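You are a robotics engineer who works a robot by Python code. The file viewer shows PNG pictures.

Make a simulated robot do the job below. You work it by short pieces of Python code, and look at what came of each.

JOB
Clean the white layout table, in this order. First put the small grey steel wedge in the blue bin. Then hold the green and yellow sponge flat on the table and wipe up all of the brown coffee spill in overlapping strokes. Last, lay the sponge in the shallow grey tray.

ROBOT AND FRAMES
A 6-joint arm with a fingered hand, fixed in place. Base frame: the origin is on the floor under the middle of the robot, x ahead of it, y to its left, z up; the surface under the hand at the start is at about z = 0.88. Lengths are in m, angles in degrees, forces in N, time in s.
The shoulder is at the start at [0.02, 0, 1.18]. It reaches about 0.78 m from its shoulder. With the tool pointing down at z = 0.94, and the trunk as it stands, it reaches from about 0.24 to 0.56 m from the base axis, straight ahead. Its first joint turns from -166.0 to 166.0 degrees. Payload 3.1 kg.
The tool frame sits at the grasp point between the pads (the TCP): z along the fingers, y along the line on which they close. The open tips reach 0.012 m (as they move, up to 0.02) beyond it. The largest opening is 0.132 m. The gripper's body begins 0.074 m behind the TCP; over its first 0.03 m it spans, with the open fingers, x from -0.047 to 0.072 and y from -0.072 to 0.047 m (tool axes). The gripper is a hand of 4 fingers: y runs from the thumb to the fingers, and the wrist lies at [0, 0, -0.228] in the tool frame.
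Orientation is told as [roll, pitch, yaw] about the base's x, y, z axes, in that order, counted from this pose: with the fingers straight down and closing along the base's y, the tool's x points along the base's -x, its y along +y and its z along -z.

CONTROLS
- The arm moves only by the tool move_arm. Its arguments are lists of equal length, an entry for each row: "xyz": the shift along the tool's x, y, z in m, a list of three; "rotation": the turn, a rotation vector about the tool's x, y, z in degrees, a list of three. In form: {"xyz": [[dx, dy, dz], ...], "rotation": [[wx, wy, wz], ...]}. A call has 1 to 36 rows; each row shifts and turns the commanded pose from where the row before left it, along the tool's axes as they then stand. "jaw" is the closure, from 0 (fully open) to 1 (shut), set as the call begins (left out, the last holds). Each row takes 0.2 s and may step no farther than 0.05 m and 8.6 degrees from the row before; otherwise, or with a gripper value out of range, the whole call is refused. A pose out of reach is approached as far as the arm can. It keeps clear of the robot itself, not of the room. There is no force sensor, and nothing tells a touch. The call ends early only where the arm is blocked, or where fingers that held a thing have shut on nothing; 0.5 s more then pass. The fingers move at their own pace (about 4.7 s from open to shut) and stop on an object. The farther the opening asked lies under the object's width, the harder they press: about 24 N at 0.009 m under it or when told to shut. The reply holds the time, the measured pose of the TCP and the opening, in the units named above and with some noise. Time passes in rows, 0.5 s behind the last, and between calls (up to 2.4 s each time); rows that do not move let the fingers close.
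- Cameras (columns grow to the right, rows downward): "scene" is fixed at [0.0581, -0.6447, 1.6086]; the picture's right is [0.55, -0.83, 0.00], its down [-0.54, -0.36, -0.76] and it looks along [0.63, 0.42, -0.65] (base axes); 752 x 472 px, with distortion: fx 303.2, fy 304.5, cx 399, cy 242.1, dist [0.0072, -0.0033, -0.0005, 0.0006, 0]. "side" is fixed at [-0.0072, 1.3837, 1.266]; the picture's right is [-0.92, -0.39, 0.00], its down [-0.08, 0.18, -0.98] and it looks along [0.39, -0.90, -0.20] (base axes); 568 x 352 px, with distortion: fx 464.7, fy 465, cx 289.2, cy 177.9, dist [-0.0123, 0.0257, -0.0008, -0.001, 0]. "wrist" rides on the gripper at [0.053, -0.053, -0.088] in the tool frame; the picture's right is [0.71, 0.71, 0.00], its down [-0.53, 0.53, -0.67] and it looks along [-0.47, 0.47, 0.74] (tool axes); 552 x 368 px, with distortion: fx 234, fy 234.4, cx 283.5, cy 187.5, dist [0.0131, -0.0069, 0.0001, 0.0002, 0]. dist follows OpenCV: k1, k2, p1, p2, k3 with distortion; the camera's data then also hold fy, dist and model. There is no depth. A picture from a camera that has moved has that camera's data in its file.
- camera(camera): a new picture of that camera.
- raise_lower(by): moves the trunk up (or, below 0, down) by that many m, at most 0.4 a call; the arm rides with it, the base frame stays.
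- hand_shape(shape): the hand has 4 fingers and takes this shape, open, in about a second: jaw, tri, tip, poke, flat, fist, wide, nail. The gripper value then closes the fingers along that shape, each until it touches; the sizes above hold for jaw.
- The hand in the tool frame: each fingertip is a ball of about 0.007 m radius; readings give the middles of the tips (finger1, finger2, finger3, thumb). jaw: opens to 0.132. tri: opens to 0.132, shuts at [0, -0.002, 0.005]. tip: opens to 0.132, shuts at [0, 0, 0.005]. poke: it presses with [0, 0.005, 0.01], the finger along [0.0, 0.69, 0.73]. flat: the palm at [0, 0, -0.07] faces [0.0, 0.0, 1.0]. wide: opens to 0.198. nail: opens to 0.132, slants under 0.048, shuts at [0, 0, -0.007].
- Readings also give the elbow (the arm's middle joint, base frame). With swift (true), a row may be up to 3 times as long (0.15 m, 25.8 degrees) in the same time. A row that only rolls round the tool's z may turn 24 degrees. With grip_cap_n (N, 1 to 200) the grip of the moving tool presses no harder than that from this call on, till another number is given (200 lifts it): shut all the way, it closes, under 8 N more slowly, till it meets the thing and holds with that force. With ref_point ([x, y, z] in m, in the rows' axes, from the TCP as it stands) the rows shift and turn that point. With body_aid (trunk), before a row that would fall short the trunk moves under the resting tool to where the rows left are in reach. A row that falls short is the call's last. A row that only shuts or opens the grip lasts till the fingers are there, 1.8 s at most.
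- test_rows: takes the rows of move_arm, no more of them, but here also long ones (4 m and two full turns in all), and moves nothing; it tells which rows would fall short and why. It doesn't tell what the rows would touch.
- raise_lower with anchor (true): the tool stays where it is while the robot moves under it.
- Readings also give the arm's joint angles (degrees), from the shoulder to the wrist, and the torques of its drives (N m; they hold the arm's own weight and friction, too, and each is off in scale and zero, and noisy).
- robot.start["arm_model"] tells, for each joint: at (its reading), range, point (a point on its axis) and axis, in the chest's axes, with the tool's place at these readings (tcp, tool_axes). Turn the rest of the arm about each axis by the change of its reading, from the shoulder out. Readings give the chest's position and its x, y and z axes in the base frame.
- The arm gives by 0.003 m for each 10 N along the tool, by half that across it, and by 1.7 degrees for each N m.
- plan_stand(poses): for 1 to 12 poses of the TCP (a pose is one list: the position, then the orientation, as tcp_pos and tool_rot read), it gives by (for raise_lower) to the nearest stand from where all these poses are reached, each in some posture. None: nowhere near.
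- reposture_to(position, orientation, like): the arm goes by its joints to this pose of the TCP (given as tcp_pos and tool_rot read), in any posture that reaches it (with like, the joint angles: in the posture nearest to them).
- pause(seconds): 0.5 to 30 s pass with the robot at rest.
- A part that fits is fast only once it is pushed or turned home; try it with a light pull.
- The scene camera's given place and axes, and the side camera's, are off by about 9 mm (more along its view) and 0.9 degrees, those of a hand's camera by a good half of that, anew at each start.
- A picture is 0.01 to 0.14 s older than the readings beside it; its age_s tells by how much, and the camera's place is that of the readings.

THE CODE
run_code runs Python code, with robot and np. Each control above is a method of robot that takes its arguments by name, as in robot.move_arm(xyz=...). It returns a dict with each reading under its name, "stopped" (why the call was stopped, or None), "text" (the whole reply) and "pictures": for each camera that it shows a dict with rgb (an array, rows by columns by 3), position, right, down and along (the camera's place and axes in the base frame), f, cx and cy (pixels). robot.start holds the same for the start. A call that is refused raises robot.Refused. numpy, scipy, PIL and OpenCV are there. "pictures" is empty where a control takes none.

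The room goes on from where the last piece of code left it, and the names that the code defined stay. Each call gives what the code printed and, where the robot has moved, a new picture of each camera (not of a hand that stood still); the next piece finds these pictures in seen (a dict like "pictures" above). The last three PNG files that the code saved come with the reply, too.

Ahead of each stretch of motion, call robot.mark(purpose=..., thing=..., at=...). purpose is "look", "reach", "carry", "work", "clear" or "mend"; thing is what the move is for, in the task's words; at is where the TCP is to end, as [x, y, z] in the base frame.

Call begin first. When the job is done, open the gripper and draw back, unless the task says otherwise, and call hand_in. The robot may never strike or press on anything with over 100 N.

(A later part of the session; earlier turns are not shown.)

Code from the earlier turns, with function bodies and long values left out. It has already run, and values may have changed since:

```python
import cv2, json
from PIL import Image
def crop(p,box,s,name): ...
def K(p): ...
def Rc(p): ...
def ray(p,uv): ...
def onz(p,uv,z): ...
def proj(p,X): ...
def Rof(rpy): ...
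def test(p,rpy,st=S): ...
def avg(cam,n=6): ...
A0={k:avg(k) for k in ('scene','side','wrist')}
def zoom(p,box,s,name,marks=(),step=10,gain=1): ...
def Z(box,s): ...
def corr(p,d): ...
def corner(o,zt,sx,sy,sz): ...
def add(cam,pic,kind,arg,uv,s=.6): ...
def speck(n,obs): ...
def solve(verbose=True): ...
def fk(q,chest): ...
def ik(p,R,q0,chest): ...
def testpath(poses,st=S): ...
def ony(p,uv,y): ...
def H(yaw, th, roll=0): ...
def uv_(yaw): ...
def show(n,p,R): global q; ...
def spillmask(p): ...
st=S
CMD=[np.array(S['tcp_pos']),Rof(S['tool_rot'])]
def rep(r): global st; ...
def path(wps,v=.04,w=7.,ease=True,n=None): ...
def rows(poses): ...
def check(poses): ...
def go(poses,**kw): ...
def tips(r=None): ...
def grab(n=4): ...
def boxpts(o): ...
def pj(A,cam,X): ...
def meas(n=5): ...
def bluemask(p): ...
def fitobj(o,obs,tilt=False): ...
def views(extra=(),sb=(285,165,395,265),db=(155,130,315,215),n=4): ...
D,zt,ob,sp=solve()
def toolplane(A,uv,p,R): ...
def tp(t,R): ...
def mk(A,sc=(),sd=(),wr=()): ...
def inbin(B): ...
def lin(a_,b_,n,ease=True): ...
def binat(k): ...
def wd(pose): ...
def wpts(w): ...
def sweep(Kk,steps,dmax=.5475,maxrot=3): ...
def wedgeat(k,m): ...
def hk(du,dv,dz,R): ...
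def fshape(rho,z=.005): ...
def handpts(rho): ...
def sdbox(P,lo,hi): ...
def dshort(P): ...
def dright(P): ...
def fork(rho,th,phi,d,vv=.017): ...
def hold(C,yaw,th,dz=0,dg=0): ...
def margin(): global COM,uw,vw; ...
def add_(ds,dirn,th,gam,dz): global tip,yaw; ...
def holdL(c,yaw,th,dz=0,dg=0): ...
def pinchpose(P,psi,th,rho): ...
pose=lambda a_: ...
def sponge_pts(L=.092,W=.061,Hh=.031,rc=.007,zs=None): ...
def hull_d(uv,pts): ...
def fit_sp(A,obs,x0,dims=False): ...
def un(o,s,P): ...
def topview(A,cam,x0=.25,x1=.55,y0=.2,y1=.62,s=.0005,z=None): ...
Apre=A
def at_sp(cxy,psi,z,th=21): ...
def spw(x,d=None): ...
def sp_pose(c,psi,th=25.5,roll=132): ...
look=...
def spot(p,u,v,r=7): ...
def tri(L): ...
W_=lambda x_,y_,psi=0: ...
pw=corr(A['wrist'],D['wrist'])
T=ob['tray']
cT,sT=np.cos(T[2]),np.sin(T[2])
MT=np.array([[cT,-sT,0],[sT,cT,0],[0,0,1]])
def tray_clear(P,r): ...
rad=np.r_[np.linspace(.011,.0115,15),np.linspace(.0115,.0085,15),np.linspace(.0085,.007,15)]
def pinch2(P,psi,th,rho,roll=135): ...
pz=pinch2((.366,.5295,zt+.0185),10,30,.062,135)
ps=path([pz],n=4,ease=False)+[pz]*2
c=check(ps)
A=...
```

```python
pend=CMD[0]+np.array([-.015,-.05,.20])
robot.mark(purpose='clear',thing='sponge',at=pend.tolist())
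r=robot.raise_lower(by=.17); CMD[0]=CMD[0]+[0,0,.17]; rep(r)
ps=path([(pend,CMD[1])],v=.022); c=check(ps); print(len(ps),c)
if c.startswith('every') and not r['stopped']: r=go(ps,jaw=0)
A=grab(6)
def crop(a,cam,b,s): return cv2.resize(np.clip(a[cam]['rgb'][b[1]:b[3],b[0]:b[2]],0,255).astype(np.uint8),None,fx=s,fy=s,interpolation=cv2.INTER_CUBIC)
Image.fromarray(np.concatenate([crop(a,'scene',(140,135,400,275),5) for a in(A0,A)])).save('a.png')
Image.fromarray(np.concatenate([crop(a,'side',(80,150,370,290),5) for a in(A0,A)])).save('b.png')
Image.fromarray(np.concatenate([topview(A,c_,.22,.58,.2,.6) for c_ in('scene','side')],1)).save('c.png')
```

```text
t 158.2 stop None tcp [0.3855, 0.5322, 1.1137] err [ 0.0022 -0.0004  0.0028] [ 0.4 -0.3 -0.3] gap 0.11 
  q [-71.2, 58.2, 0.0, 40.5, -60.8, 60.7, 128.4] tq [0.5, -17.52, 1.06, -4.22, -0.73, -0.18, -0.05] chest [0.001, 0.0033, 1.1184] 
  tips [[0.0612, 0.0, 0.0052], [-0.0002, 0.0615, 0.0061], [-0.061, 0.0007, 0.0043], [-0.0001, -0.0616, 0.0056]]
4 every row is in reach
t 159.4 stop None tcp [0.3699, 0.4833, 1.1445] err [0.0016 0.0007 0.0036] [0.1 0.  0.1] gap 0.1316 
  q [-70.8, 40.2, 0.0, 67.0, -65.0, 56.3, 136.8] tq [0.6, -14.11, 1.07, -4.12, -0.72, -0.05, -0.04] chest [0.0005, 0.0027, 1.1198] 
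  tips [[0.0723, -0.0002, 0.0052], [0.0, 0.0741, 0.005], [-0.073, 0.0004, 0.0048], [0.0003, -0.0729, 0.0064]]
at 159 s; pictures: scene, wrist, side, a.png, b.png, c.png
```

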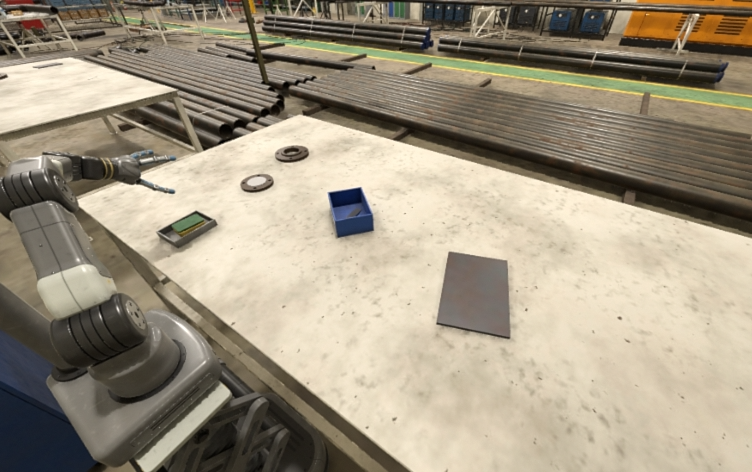

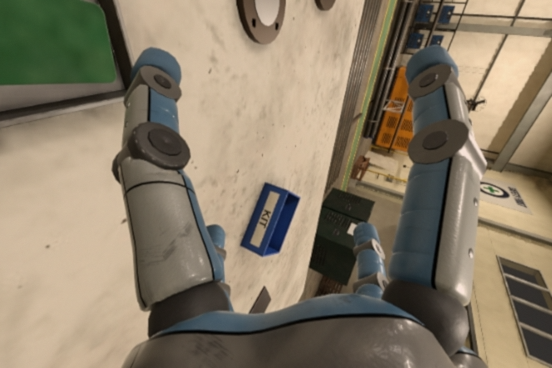

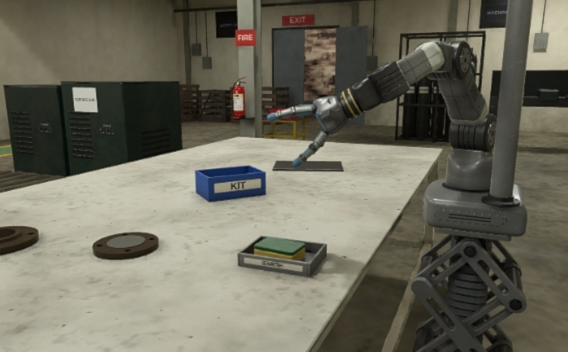

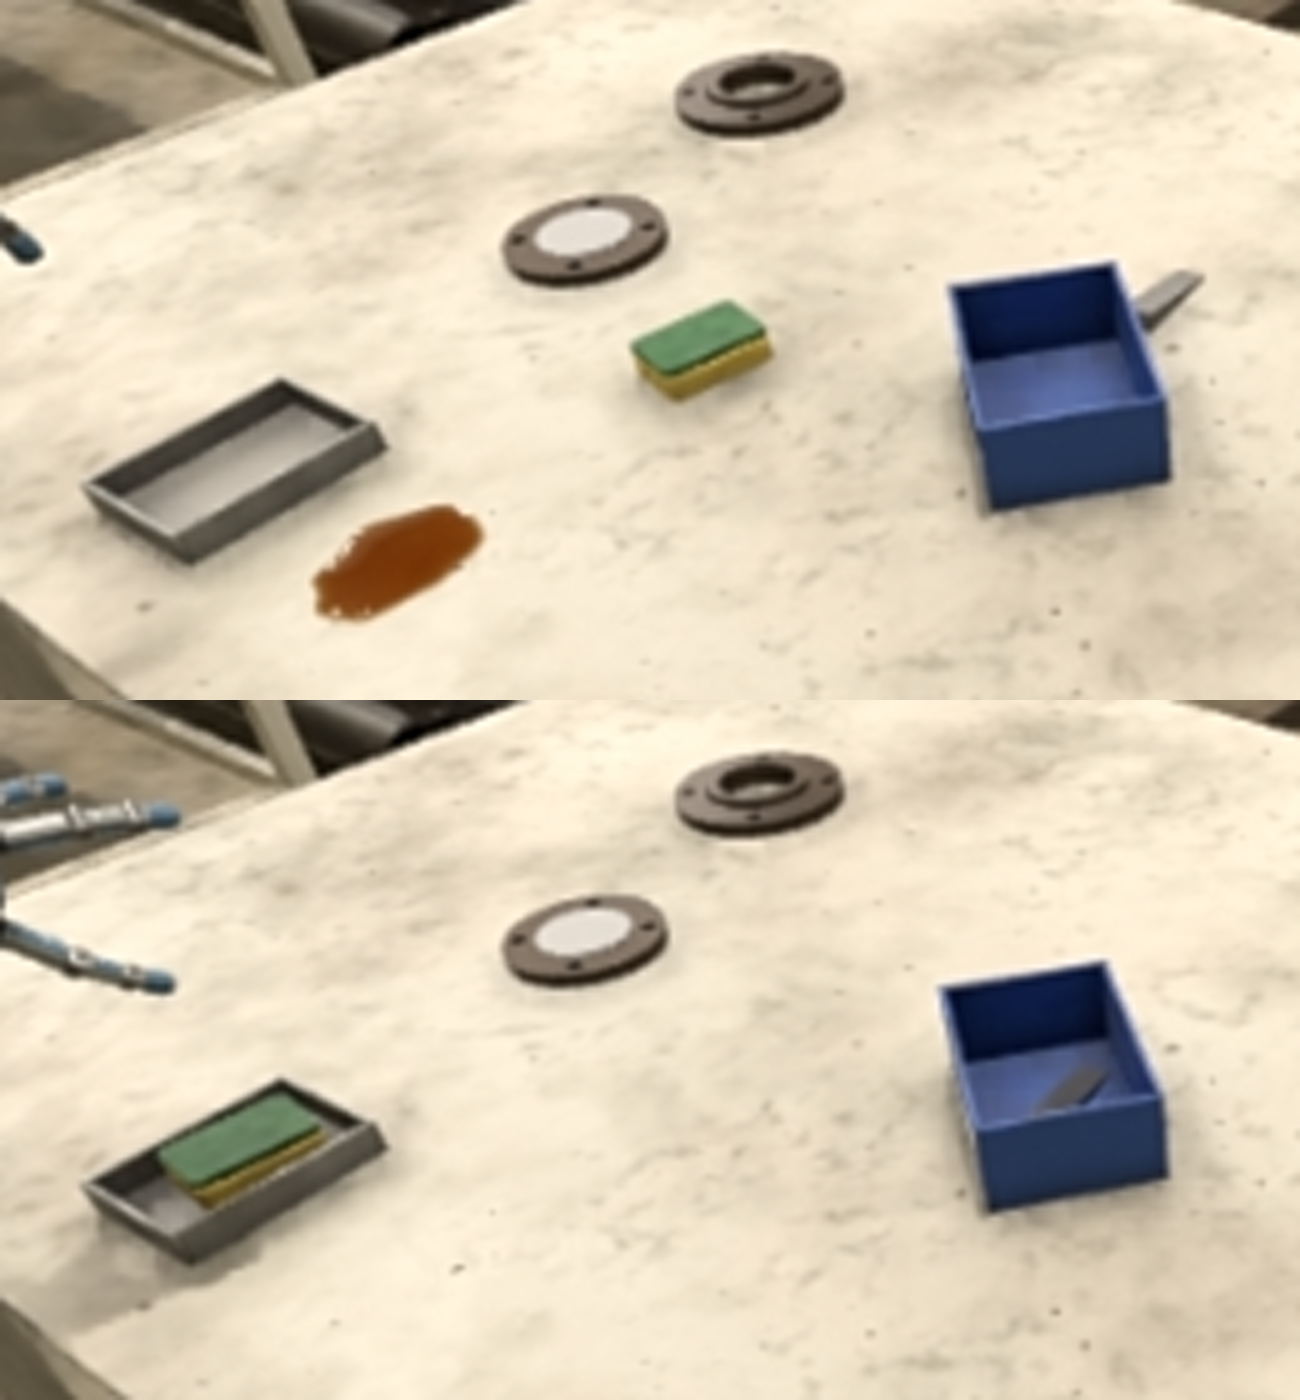

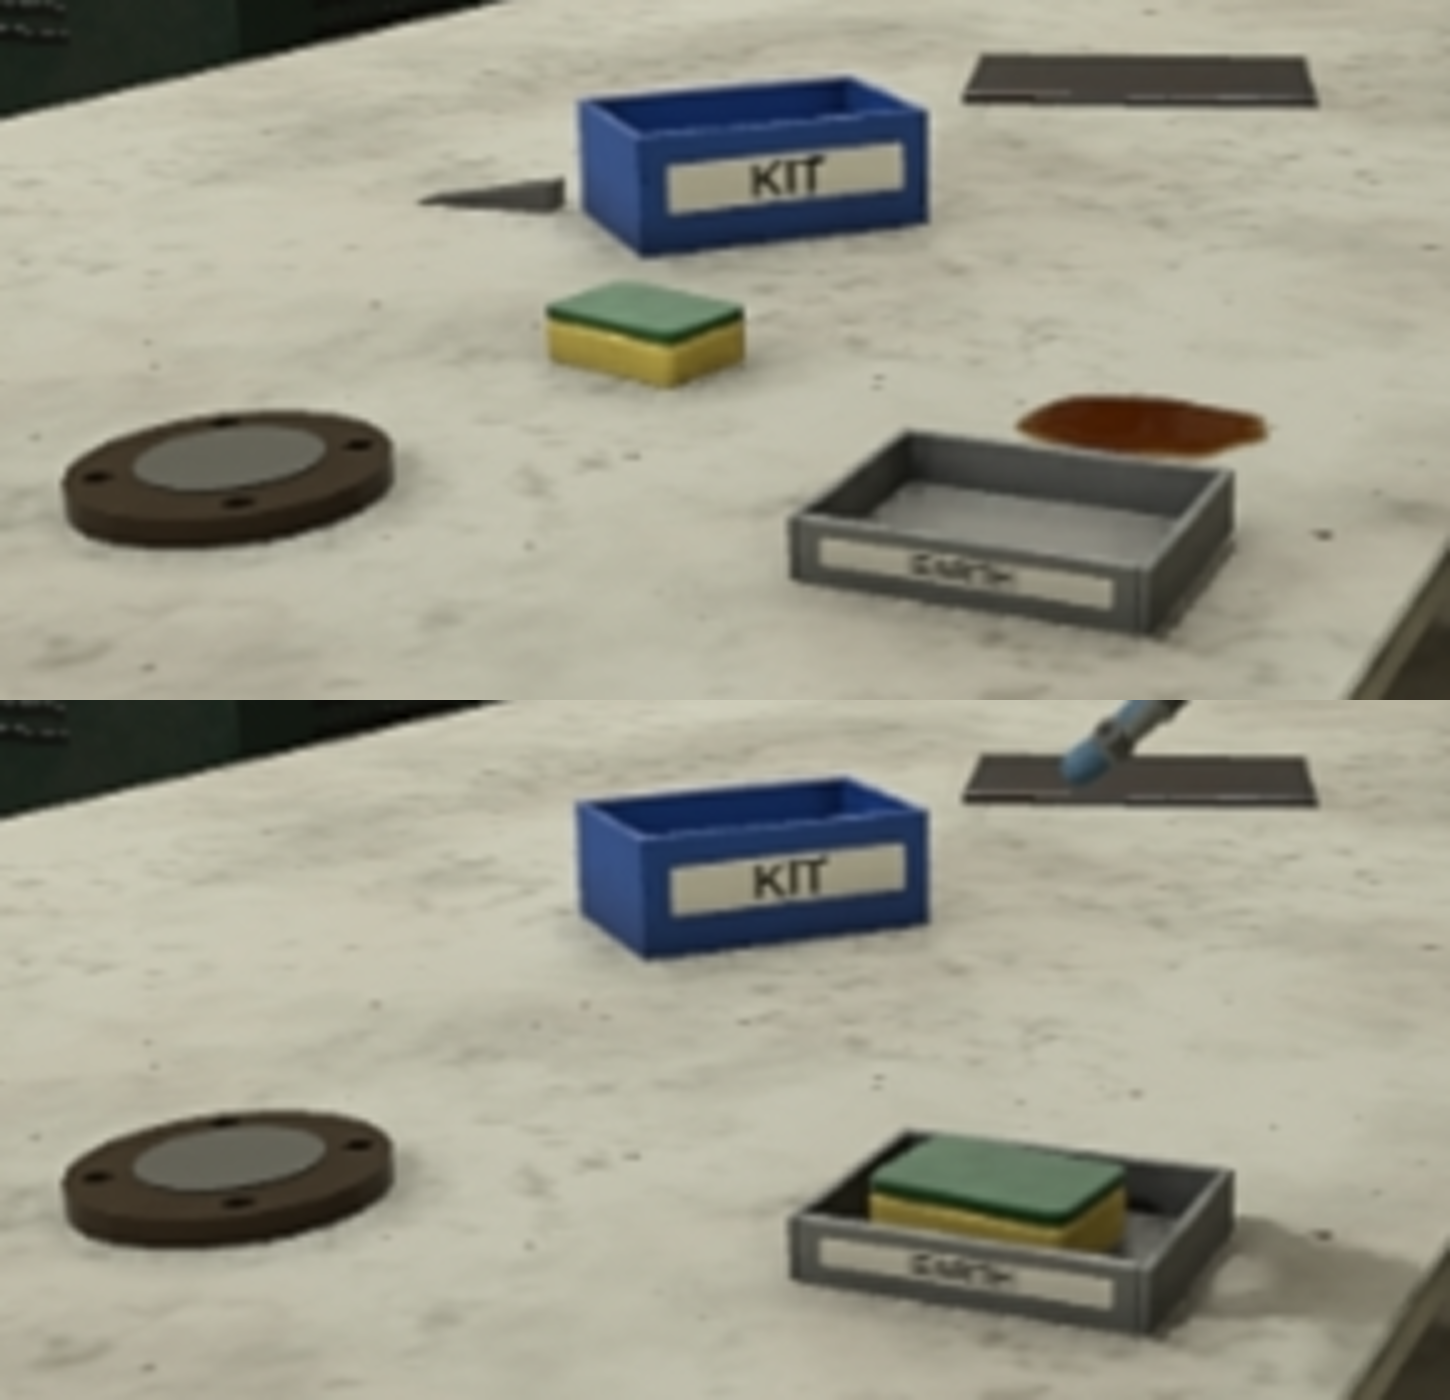

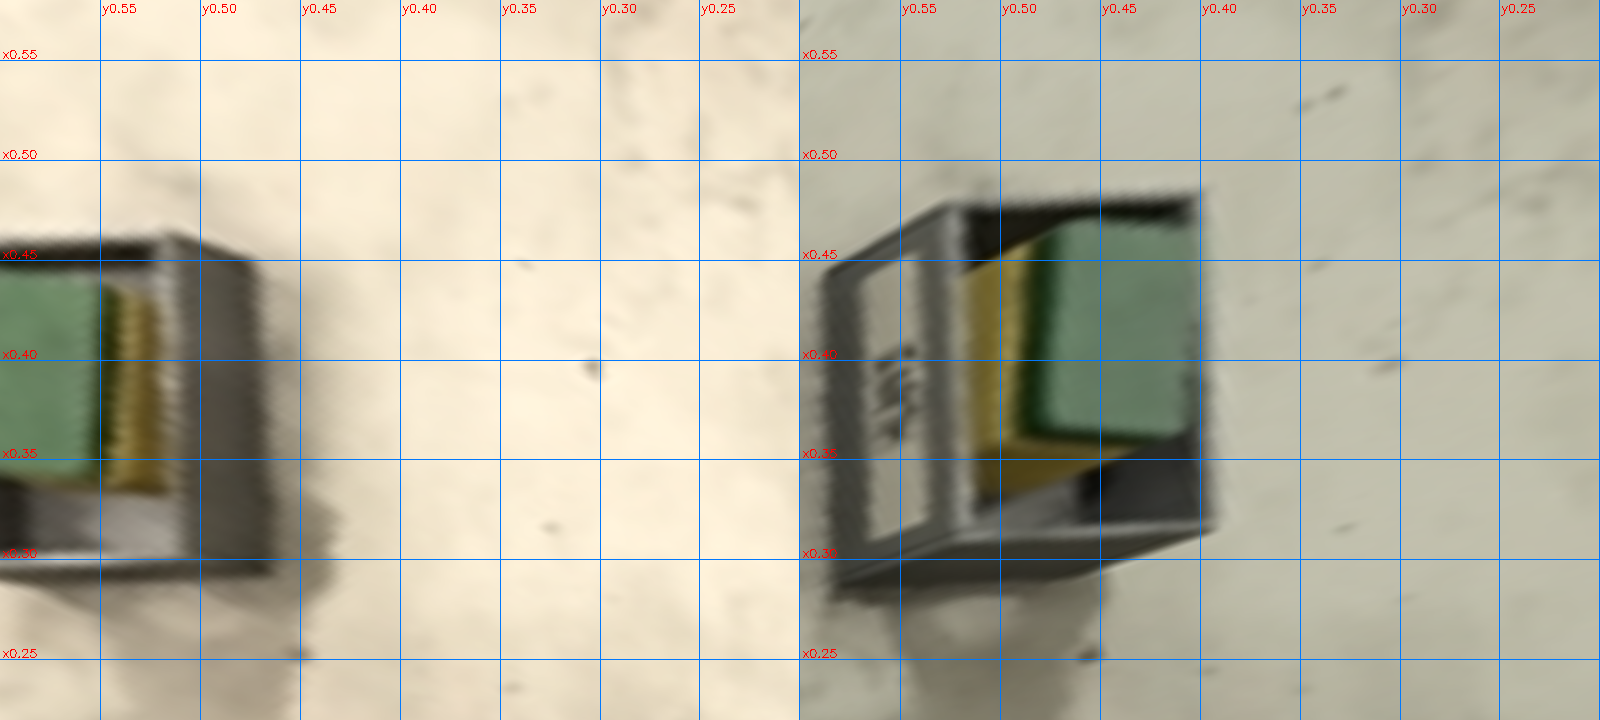

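```python
Image.fromarray(np.concatenate([np.concatenate([crop(a,'scene',(195,228,245,265),12) for a in(A0,Apre,A)],1),np.concatenate([crop(a,'side',(280,215,340,245),10) for a in(A0,Apre,A)],1)])).save('a.png')
for P in((.396,.303),(.316,.325)):
    for cam in('scene','side'):
        u,v=np.round(pj(A,cam,np.array([[*P,zt]]))[0]).astype(int); print(P,cam,(u,v),'start',A0[cam]['rgb'][v,u],'now',A[cam]['rgb'][v,u])
X,Y=np.meshgrid(np.arange(.23,.55,.002),np.arange(.23,.455,.002)); uv=np.round(pj(A,'scene',np.c_[X.ravel(),Y.ravel(),np.full(X.size,zt)])).astype(int)
for nm,a in(('start',A0),('now',A)):
    c=a['scene']['rgb'][uv[:,1],uv[:,0]].astype(float); br=c[:,2]/c[:,0]; print(nm,'least blue/red',br.min().round(2),'cells under .7',(br<.7).sum())
```

```text
(0.396, 0.303) scene (np.int64(231), np.int64(248)) start [162 130  96] now [189 176 153]
(0.396, 0.303) side (np.int64(308), np.int64(228)) start [179 171 152] now [178 175 157]
(0.316, 0.325) scene (np.int64(206), np.int64(259)) start [223 202 172] now [224 212 188]
(0.316, 0.325) side (np.int64(334), np.int64(235)) start [171 166 145] now [172 171 152]
start least blue/red 0.04 cells under .7 2351
now least blue/red 0.76 cells under .7 0
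at 159 s; pictures: a.png
```

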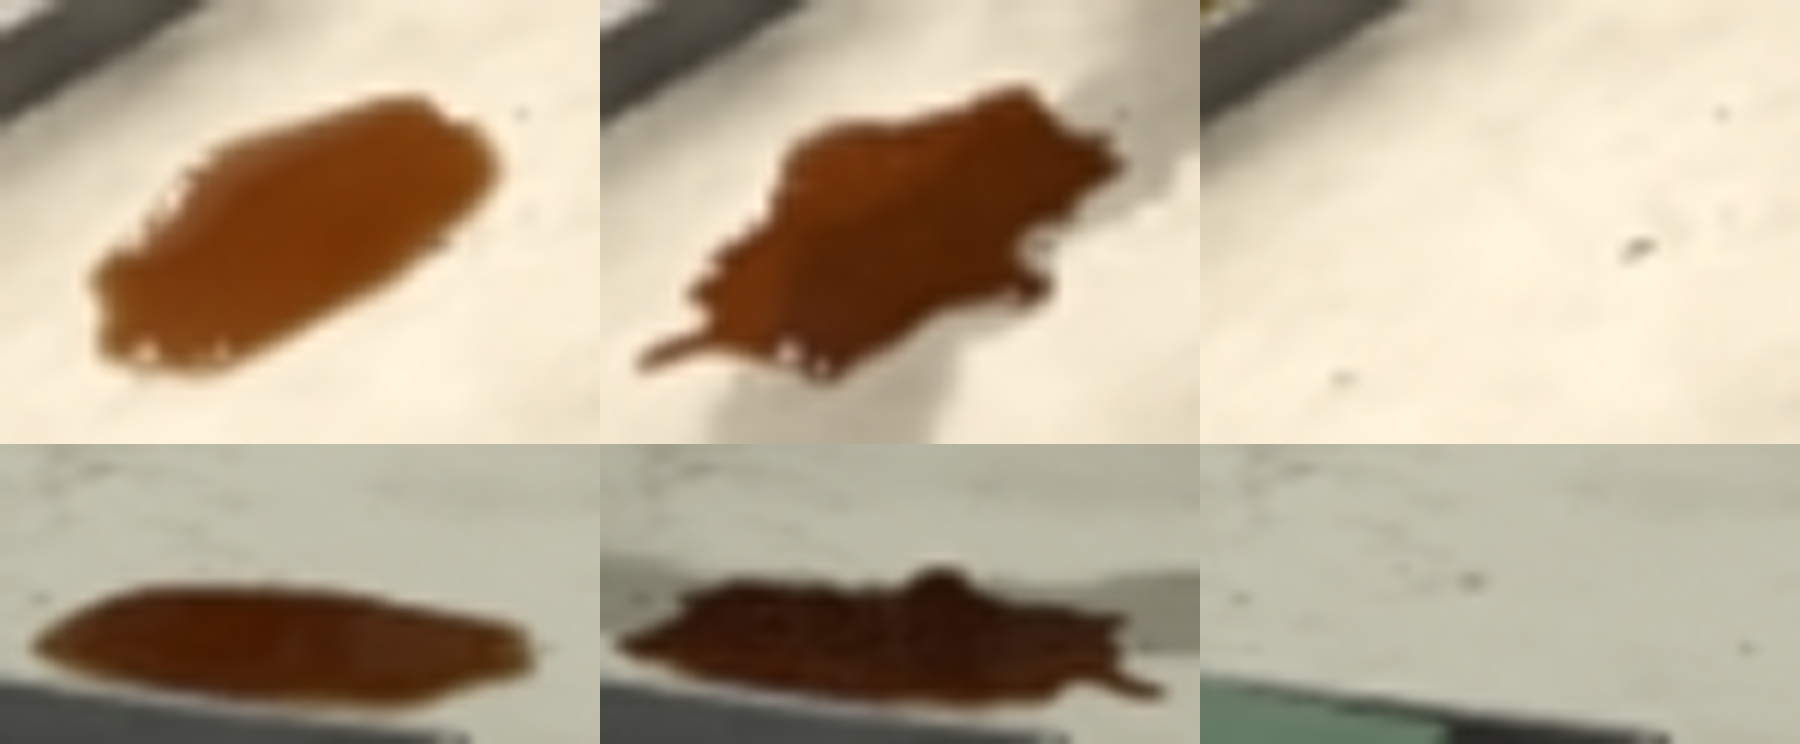

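Request:
hand_in()

```text
Handed in.
```

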